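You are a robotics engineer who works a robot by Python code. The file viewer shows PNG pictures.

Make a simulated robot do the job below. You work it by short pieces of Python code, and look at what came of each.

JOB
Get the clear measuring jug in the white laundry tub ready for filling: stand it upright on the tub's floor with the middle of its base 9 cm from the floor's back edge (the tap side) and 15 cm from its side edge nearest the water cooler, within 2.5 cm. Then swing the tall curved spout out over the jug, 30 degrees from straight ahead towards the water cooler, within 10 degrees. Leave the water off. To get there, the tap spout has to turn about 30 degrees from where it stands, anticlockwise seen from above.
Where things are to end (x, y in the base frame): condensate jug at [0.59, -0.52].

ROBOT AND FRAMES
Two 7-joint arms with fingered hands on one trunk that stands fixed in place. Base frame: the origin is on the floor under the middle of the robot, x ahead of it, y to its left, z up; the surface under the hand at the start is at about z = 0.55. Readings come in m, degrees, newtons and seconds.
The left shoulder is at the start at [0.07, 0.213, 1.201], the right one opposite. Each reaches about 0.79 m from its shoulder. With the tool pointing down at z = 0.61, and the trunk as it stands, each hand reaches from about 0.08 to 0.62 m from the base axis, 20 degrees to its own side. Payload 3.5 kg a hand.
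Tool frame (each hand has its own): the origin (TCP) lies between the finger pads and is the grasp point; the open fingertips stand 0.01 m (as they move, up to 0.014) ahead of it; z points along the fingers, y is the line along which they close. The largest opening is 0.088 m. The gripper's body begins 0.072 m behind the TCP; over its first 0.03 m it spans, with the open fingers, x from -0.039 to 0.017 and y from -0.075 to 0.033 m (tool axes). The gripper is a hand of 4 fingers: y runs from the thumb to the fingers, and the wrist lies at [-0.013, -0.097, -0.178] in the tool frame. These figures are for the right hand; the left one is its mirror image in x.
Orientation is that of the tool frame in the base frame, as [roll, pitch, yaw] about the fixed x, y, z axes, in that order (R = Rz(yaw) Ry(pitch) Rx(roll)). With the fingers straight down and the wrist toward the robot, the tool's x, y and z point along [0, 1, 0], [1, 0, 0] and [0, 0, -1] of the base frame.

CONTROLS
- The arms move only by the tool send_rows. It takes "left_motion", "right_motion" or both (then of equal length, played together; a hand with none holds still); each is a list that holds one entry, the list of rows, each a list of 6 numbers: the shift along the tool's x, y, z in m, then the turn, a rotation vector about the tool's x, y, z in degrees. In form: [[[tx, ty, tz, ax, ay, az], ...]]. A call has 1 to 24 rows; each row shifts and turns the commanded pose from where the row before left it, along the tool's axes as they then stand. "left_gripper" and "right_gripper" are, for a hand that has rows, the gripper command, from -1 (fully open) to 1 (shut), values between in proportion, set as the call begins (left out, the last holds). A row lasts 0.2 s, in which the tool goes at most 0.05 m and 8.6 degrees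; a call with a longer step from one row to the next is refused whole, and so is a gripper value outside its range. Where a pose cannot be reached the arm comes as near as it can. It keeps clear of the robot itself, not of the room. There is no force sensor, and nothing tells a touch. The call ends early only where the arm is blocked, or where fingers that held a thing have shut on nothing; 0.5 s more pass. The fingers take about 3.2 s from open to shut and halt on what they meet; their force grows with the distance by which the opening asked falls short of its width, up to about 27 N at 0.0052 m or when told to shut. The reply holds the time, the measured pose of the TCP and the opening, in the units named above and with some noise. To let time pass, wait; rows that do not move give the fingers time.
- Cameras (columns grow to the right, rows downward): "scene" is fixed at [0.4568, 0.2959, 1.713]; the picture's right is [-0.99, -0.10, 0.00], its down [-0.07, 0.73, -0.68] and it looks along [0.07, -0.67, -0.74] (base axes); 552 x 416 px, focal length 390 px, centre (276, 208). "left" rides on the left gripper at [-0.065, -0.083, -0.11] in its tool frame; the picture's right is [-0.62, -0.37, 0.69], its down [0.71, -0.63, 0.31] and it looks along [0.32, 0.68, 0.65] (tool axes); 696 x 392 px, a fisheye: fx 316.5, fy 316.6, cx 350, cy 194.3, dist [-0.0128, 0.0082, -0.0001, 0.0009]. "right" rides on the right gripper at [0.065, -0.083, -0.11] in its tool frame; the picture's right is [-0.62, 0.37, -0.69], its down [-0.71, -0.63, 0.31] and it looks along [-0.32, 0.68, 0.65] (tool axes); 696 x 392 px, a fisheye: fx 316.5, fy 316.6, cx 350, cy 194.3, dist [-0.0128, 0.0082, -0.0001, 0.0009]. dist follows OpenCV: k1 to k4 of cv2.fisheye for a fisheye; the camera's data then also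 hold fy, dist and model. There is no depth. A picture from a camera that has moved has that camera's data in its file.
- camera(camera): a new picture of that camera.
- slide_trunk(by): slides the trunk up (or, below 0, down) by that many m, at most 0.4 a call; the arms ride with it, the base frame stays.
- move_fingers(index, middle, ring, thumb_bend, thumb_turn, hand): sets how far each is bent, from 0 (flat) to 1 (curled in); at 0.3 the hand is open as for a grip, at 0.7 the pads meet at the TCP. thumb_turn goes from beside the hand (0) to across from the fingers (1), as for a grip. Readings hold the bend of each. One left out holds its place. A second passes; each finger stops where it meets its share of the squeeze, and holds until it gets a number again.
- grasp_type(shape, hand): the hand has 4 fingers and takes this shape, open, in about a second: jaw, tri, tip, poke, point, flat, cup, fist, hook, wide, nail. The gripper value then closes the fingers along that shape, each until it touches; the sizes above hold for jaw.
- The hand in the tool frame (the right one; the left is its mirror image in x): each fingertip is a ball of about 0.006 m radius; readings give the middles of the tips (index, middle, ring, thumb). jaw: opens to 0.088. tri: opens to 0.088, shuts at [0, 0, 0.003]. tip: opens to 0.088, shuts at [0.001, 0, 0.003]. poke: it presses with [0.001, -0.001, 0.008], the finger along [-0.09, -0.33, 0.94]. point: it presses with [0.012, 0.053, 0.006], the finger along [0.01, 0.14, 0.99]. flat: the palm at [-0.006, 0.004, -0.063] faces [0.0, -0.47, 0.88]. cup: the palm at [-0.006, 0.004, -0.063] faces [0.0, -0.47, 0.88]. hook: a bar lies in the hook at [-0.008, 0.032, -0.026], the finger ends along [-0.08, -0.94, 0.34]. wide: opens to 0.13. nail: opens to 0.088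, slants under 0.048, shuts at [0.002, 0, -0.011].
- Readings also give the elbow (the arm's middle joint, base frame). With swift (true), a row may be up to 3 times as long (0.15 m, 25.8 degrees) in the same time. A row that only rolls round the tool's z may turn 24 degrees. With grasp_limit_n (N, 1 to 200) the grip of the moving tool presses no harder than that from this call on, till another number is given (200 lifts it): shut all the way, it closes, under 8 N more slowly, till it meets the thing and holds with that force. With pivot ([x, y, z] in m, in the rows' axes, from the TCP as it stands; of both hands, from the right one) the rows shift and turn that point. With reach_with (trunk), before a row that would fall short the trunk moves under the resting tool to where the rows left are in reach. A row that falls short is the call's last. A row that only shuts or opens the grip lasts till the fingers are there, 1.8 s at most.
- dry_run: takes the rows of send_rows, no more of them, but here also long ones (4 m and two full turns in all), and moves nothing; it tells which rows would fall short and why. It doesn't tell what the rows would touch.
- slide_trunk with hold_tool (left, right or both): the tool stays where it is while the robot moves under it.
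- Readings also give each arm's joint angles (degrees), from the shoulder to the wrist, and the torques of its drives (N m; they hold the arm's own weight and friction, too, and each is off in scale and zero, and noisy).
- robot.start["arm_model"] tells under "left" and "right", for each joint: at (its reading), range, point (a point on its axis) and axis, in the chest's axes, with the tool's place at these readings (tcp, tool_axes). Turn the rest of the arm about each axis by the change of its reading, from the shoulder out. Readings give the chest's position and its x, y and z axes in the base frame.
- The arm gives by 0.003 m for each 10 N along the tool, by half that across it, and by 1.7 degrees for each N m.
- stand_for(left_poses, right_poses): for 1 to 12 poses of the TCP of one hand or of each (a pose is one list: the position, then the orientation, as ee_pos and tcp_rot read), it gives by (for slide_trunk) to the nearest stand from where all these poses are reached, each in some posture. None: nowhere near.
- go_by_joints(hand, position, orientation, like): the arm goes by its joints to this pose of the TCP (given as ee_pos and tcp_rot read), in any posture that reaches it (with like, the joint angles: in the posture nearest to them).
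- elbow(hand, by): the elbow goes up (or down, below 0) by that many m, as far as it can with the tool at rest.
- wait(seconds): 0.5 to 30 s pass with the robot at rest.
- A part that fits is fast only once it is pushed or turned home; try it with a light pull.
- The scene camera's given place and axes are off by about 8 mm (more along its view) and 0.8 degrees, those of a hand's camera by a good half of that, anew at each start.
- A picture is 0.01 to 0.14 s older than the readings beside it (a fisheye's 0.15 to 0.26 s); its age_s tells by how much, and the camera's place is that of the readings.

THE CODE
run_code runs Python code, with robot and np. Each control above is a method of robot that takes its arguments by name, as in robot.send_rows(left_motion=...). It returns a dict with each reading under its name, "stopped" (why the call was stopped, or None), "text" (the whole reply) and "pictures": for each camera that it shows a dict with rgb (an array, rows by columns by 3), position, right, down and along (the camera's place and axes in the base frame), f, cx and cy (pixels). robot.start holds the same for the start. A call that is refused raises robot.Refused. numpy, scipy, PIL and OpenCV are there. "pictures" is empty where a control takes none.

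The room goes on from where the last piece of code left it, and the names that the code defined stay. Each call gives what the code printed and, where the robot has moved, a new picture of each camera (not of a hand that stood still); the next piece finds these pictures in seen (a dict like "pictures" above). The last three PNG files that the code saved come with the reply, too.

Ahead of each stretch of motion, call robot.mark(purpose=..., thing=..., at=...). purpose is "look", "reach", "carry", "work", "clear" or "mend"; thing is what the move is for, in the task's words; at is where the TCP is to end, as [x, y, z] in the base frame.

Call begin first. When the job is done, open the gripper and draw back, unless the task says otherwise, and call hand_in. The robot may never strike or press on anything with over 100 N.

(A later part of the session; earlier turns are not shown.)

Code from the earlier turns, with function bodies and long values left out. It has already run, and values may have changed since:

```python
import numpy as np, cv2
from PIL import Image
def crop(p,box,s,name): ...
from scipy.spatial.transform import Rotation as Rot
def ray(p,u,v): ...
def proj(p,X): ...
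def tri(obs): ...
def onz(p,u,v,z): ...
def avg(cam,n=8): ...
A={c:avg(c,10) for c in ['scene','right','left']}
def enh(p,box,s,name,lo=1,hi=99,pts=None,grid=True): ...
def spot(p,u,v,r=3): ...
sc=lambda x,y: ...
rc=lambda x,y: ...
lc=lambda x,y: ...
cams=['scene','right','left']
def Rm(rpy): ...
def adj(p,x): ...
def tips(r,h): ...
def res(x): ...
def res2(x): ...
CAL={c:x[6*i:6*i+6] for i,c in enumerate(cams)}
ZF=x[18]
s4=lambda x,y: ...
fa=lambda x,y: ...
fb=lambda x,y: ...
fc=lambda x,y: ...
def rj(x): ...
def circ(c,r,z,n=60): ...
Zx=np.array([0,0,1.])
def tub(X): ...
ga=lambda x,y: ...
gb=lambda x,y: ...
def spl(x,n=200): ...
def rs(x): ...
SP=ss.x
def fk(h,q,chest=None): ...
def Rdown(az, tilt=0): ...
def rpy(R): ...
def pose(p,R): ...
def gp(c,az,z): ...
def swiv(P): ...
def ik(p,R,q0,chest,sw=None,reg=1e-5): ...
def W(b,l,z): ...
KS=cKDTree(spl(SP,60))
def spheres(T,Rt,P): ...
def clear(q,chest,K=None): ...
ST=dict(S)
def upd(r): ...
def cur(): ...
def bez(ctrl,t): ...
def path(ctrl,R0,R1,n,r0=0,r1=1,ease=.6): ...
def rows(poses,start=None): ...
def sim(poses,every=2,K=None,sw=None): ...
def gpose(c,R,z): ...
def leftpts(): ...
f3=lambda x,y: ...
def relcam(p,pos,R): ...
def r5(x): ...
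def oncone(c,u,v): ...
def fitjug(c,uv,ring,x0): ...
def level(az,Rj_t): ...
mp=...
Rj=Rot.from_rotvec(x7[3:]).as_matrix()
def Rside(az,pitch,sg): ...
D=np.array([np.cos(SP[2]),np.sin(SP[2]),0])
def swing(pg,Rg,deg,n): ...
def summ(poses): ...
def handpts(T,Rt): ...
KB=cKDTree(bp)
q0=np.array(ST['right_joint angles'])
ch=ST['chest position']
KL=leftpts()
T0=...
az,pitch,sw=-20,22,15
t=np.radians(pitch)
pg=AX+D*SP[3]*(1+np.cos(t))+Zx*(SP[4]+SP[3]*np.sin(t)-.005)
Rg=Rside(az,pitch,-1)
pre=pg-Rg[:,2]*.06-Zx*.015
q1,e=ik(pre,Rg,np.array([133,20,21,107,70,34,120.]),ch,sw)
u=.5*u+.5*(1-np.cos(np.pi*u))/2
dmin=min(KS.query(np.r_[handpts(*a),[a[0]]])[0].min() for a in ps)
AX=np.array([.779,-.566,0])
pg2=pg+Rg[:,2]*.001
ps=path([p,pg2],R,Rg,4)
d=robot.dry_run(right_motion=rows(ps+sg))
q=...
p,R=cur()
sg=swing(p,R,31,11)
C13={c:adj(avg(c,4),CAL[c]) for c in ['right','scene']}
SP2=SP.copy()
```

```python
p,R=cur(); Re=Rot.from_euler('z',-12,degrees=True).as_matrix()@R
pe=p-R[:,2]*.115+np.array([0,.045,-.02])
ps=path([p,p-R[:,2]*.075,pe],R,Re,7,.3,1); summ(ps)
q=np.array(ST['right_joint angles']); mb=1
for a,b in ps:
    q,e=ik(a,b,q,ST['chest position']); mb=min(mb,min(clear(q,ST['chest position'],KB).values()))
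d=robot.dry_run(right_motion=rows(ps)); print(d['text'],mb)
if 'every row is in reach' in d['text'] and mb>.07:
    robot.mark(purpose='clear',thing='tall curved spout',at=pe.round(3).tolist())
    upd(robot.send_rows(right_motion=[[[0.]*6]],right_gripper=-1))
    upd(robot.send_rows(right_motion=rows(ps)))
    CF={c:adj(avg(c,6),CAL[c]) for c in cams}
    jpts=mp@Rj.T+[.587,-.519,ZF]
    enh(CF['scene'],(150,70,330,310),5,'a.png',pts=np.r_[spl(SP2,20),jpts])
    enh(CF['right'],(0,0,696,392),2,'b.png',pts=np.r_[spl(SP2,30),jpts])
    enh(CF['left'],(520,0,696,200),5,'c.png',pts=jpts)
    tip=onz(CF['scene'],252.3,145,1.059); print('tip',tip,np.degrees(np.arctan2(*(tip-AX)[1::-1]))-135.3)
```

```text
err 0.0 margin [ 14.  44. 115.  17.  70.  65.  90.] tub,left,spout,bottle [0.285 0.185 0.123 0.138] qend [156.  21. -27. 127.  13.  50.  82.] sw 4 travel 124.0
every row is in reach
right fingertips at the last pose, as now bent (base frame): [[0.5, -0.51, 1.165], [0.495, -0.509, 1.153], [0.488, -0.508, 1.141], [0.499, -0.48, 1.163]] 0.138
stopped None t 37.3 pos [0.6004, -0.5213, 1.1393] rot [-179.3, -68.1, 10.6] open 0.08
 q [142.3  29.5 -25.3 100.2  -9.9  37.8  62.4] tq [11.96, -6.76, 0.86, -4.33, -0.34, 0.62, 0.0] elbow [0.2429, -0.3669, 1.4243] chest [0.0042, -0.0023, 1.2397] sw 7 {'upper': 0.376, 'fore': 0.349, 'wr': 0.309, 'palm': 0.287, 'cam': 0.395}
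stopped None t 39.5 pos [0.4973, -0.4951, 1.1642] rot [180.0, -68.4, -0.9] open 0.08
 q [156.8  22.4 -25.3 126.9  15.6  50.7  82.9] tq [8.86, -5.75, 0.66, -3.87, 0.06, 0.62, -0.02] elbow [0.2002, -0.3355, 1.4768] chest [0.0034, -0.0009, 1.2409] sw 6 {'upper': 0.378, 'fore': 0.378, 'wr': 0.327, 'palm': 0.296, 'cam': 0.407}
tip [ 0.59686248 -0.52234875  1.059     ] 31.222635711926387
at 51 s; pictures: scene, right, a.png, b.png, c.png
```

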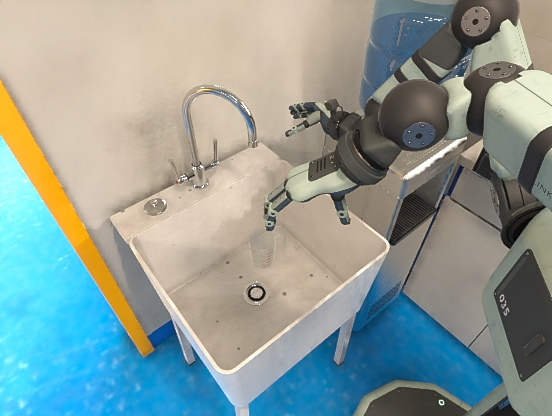

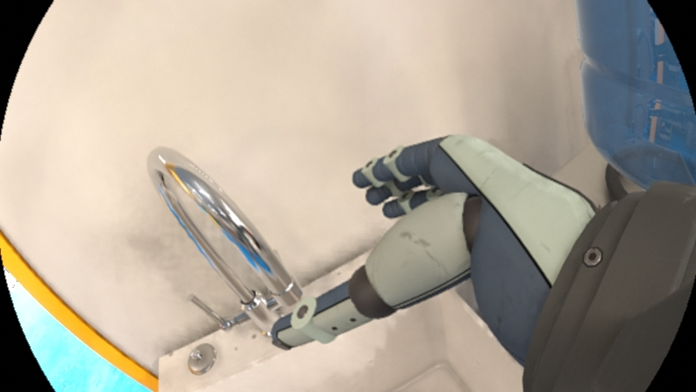

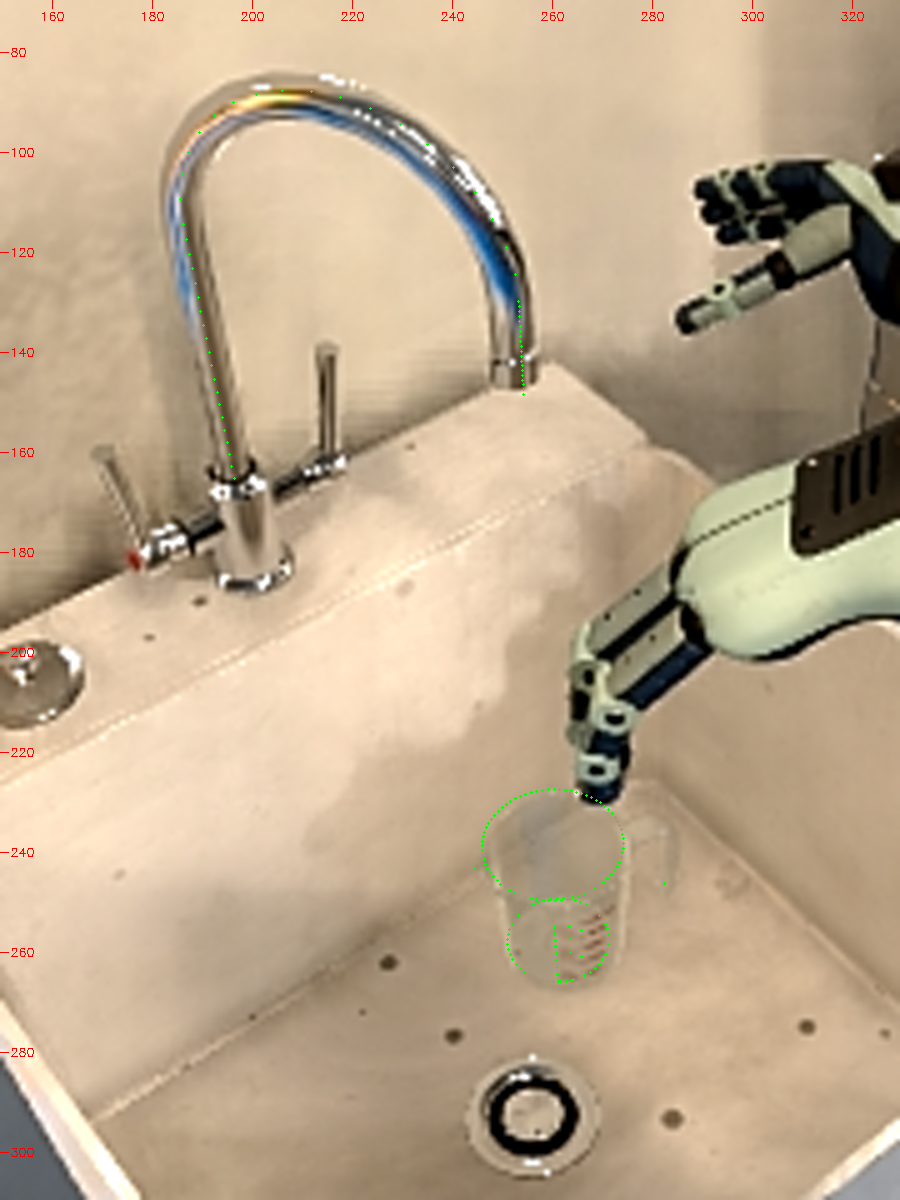

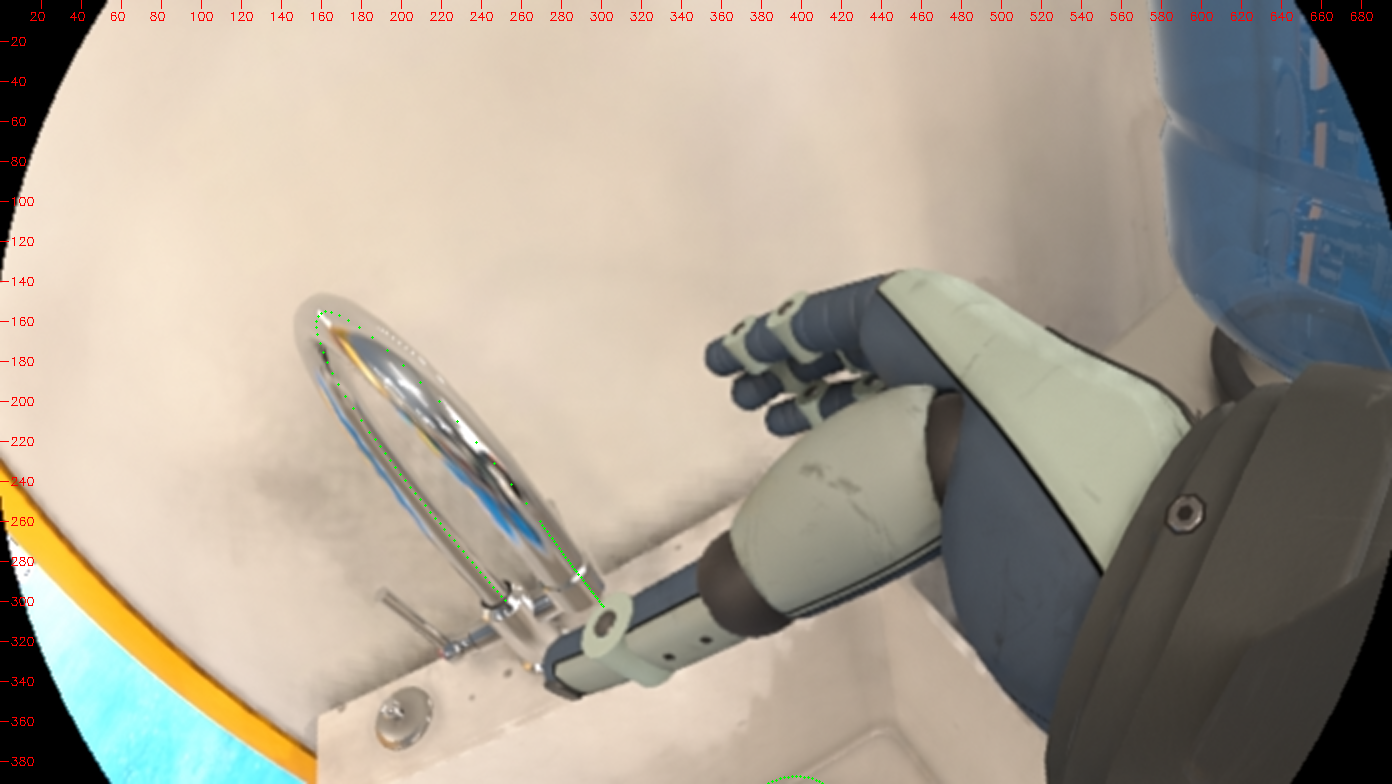

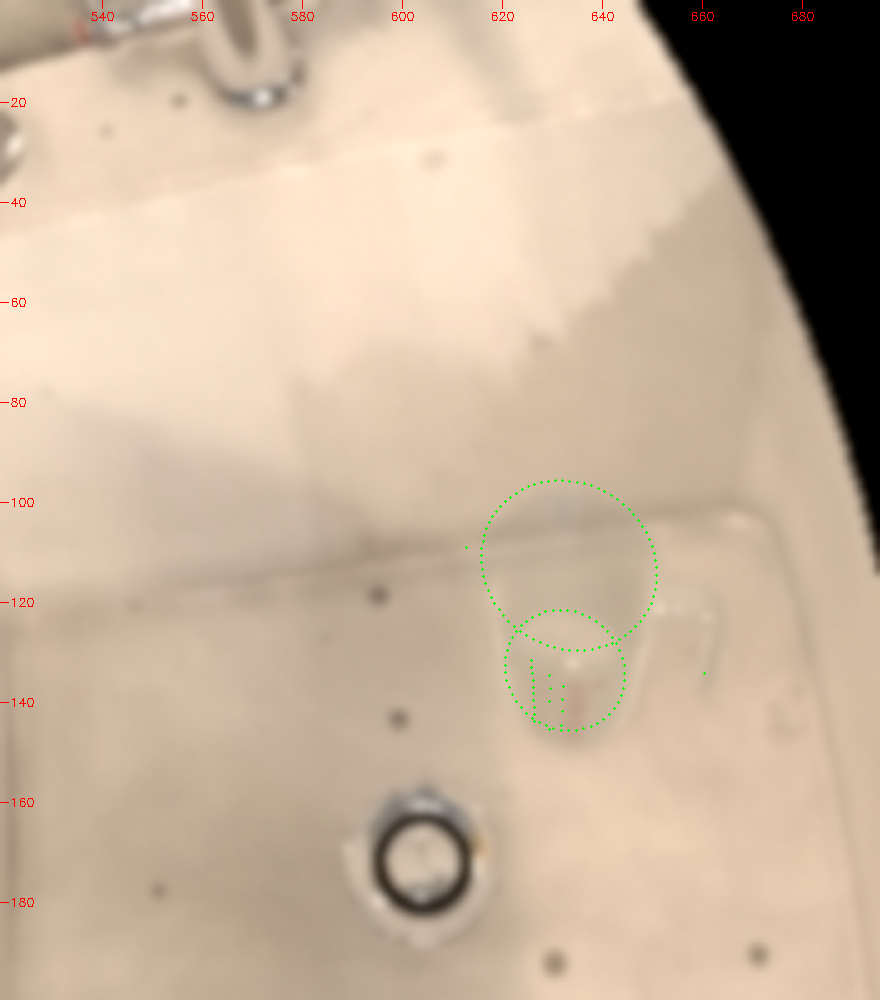

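```python
G={c:avg(c,4) for c in ['scene','right']}
def dif(a,b,name,s=2):
    a=a['fl'];b=b['fl']; b=b*a.mean((0,1))/b.mean((0,1)); d=np.clip(np.abs(a-b).mean(2)*6,0,255).astype(np.uint8)
    Image.fromarray(cv2.resize(d,None,fx=s,fy=s)).save(name)
dif(G['scene'],CF['scene'],'a.png'); dif(G['right'],CF['right'],'b.png'); dif(G['scene'],A['scene'],'c.png')
print(ST['right_bend'],ST['right_fingertips'])
```

```text
[0.32, 0.3, 0.3, 0.29, 0.97] [[0.0053, 0.0493, 0.002], [-0.0091, 0.0494, 0.0028], [-0.0226, 0.0501, 0.0006], [0.0002, -0.0495, 0.0008]]
at 57 s; pictures: a.png, b.png, c.png
```

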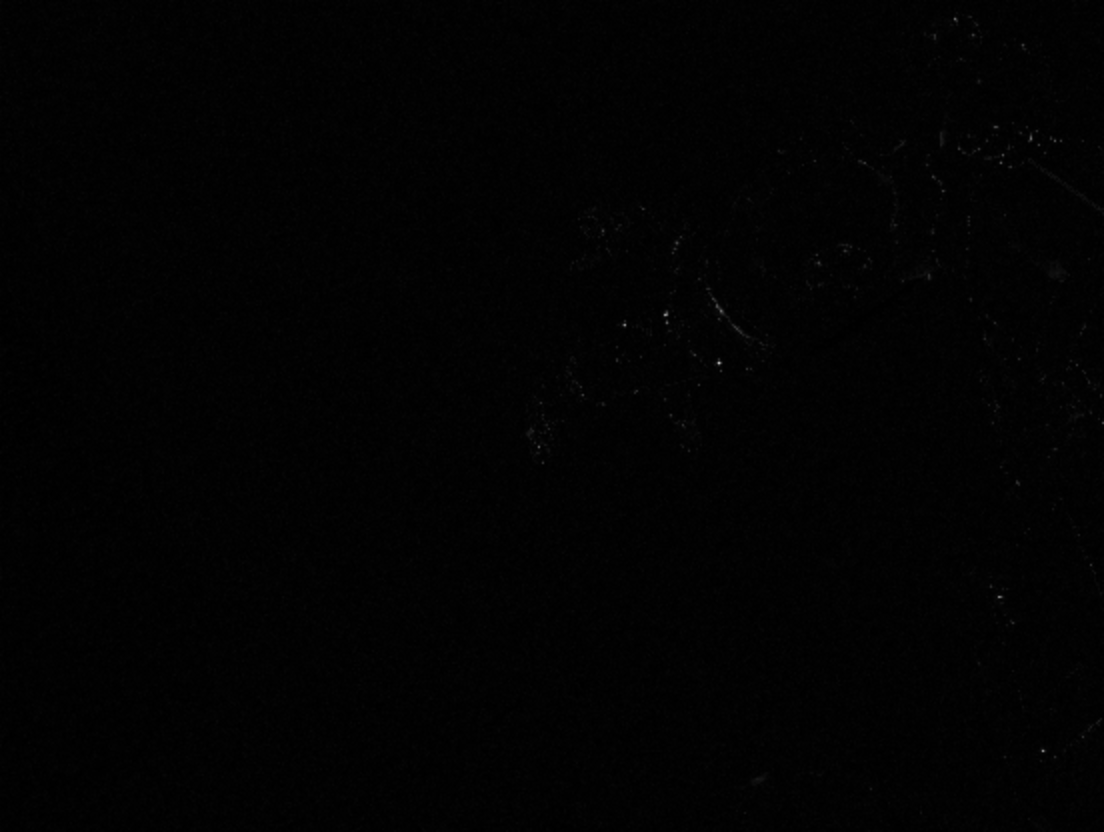

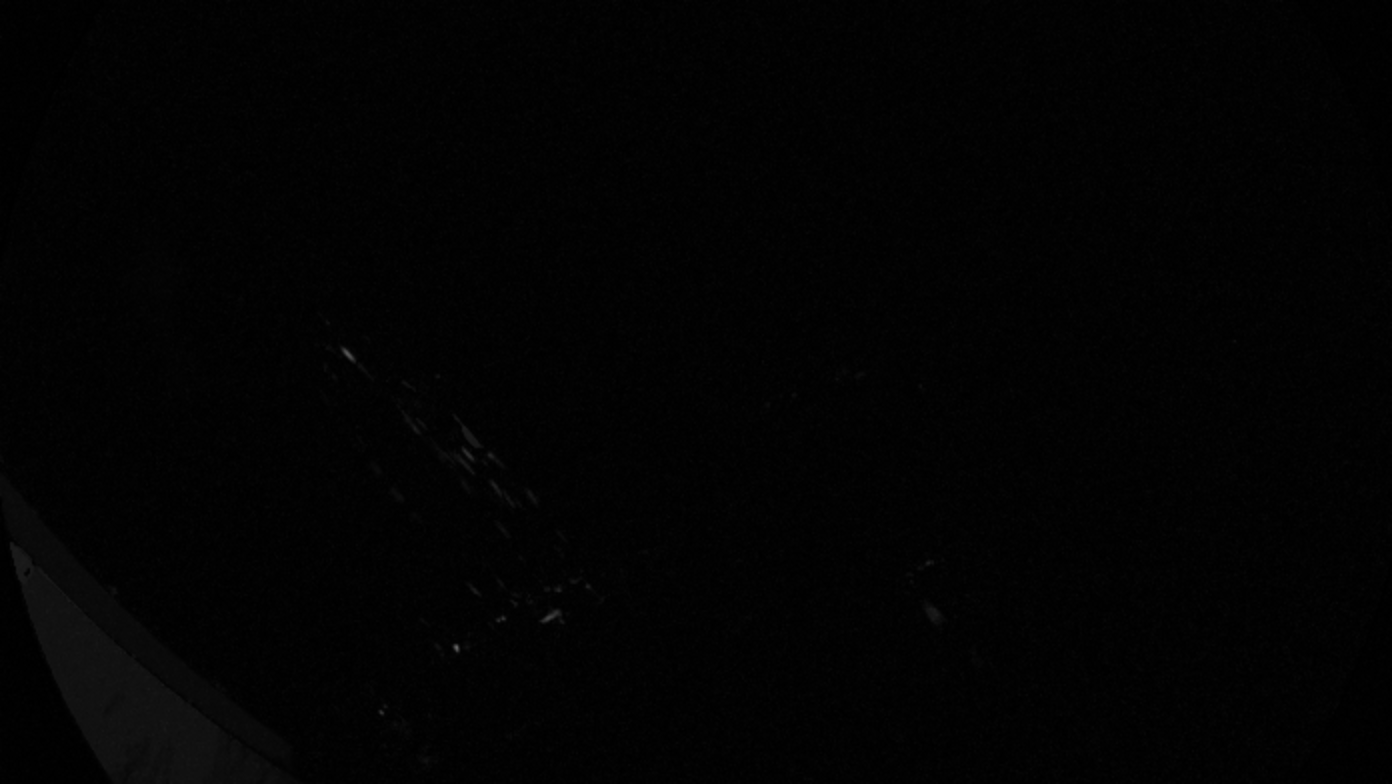

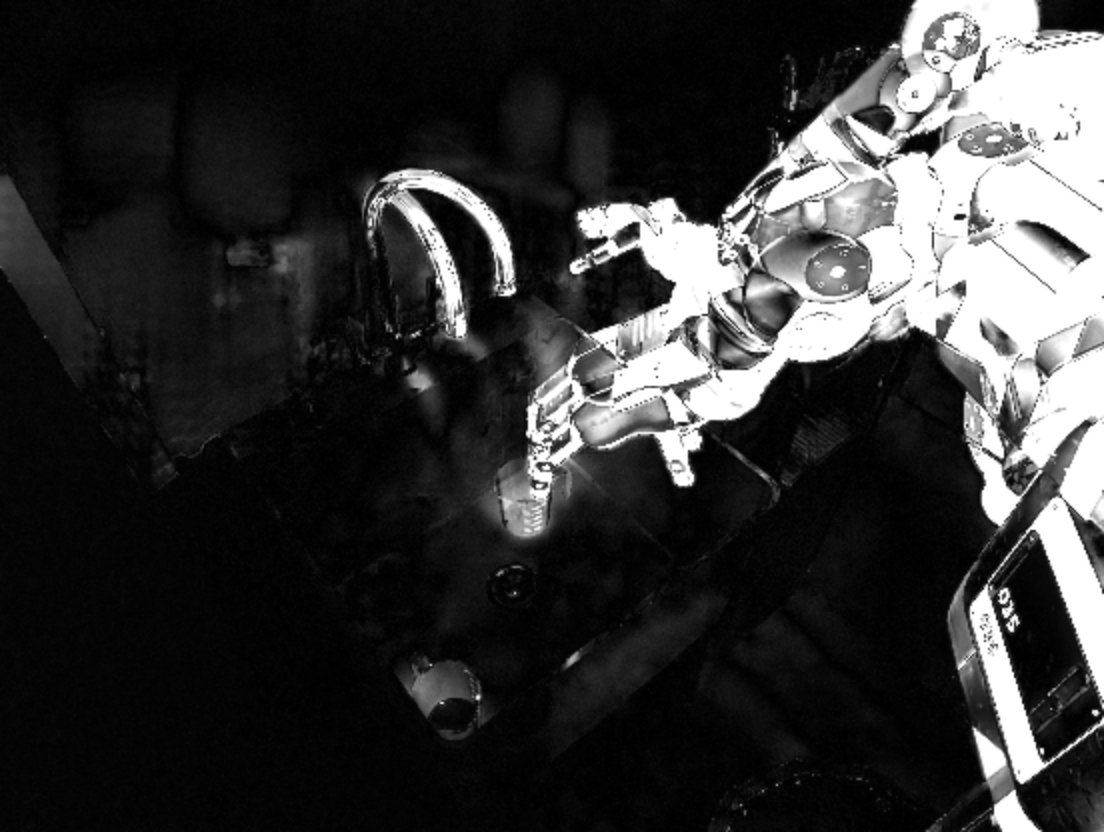

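Request:
hand_in()

```text
Handed in.
```

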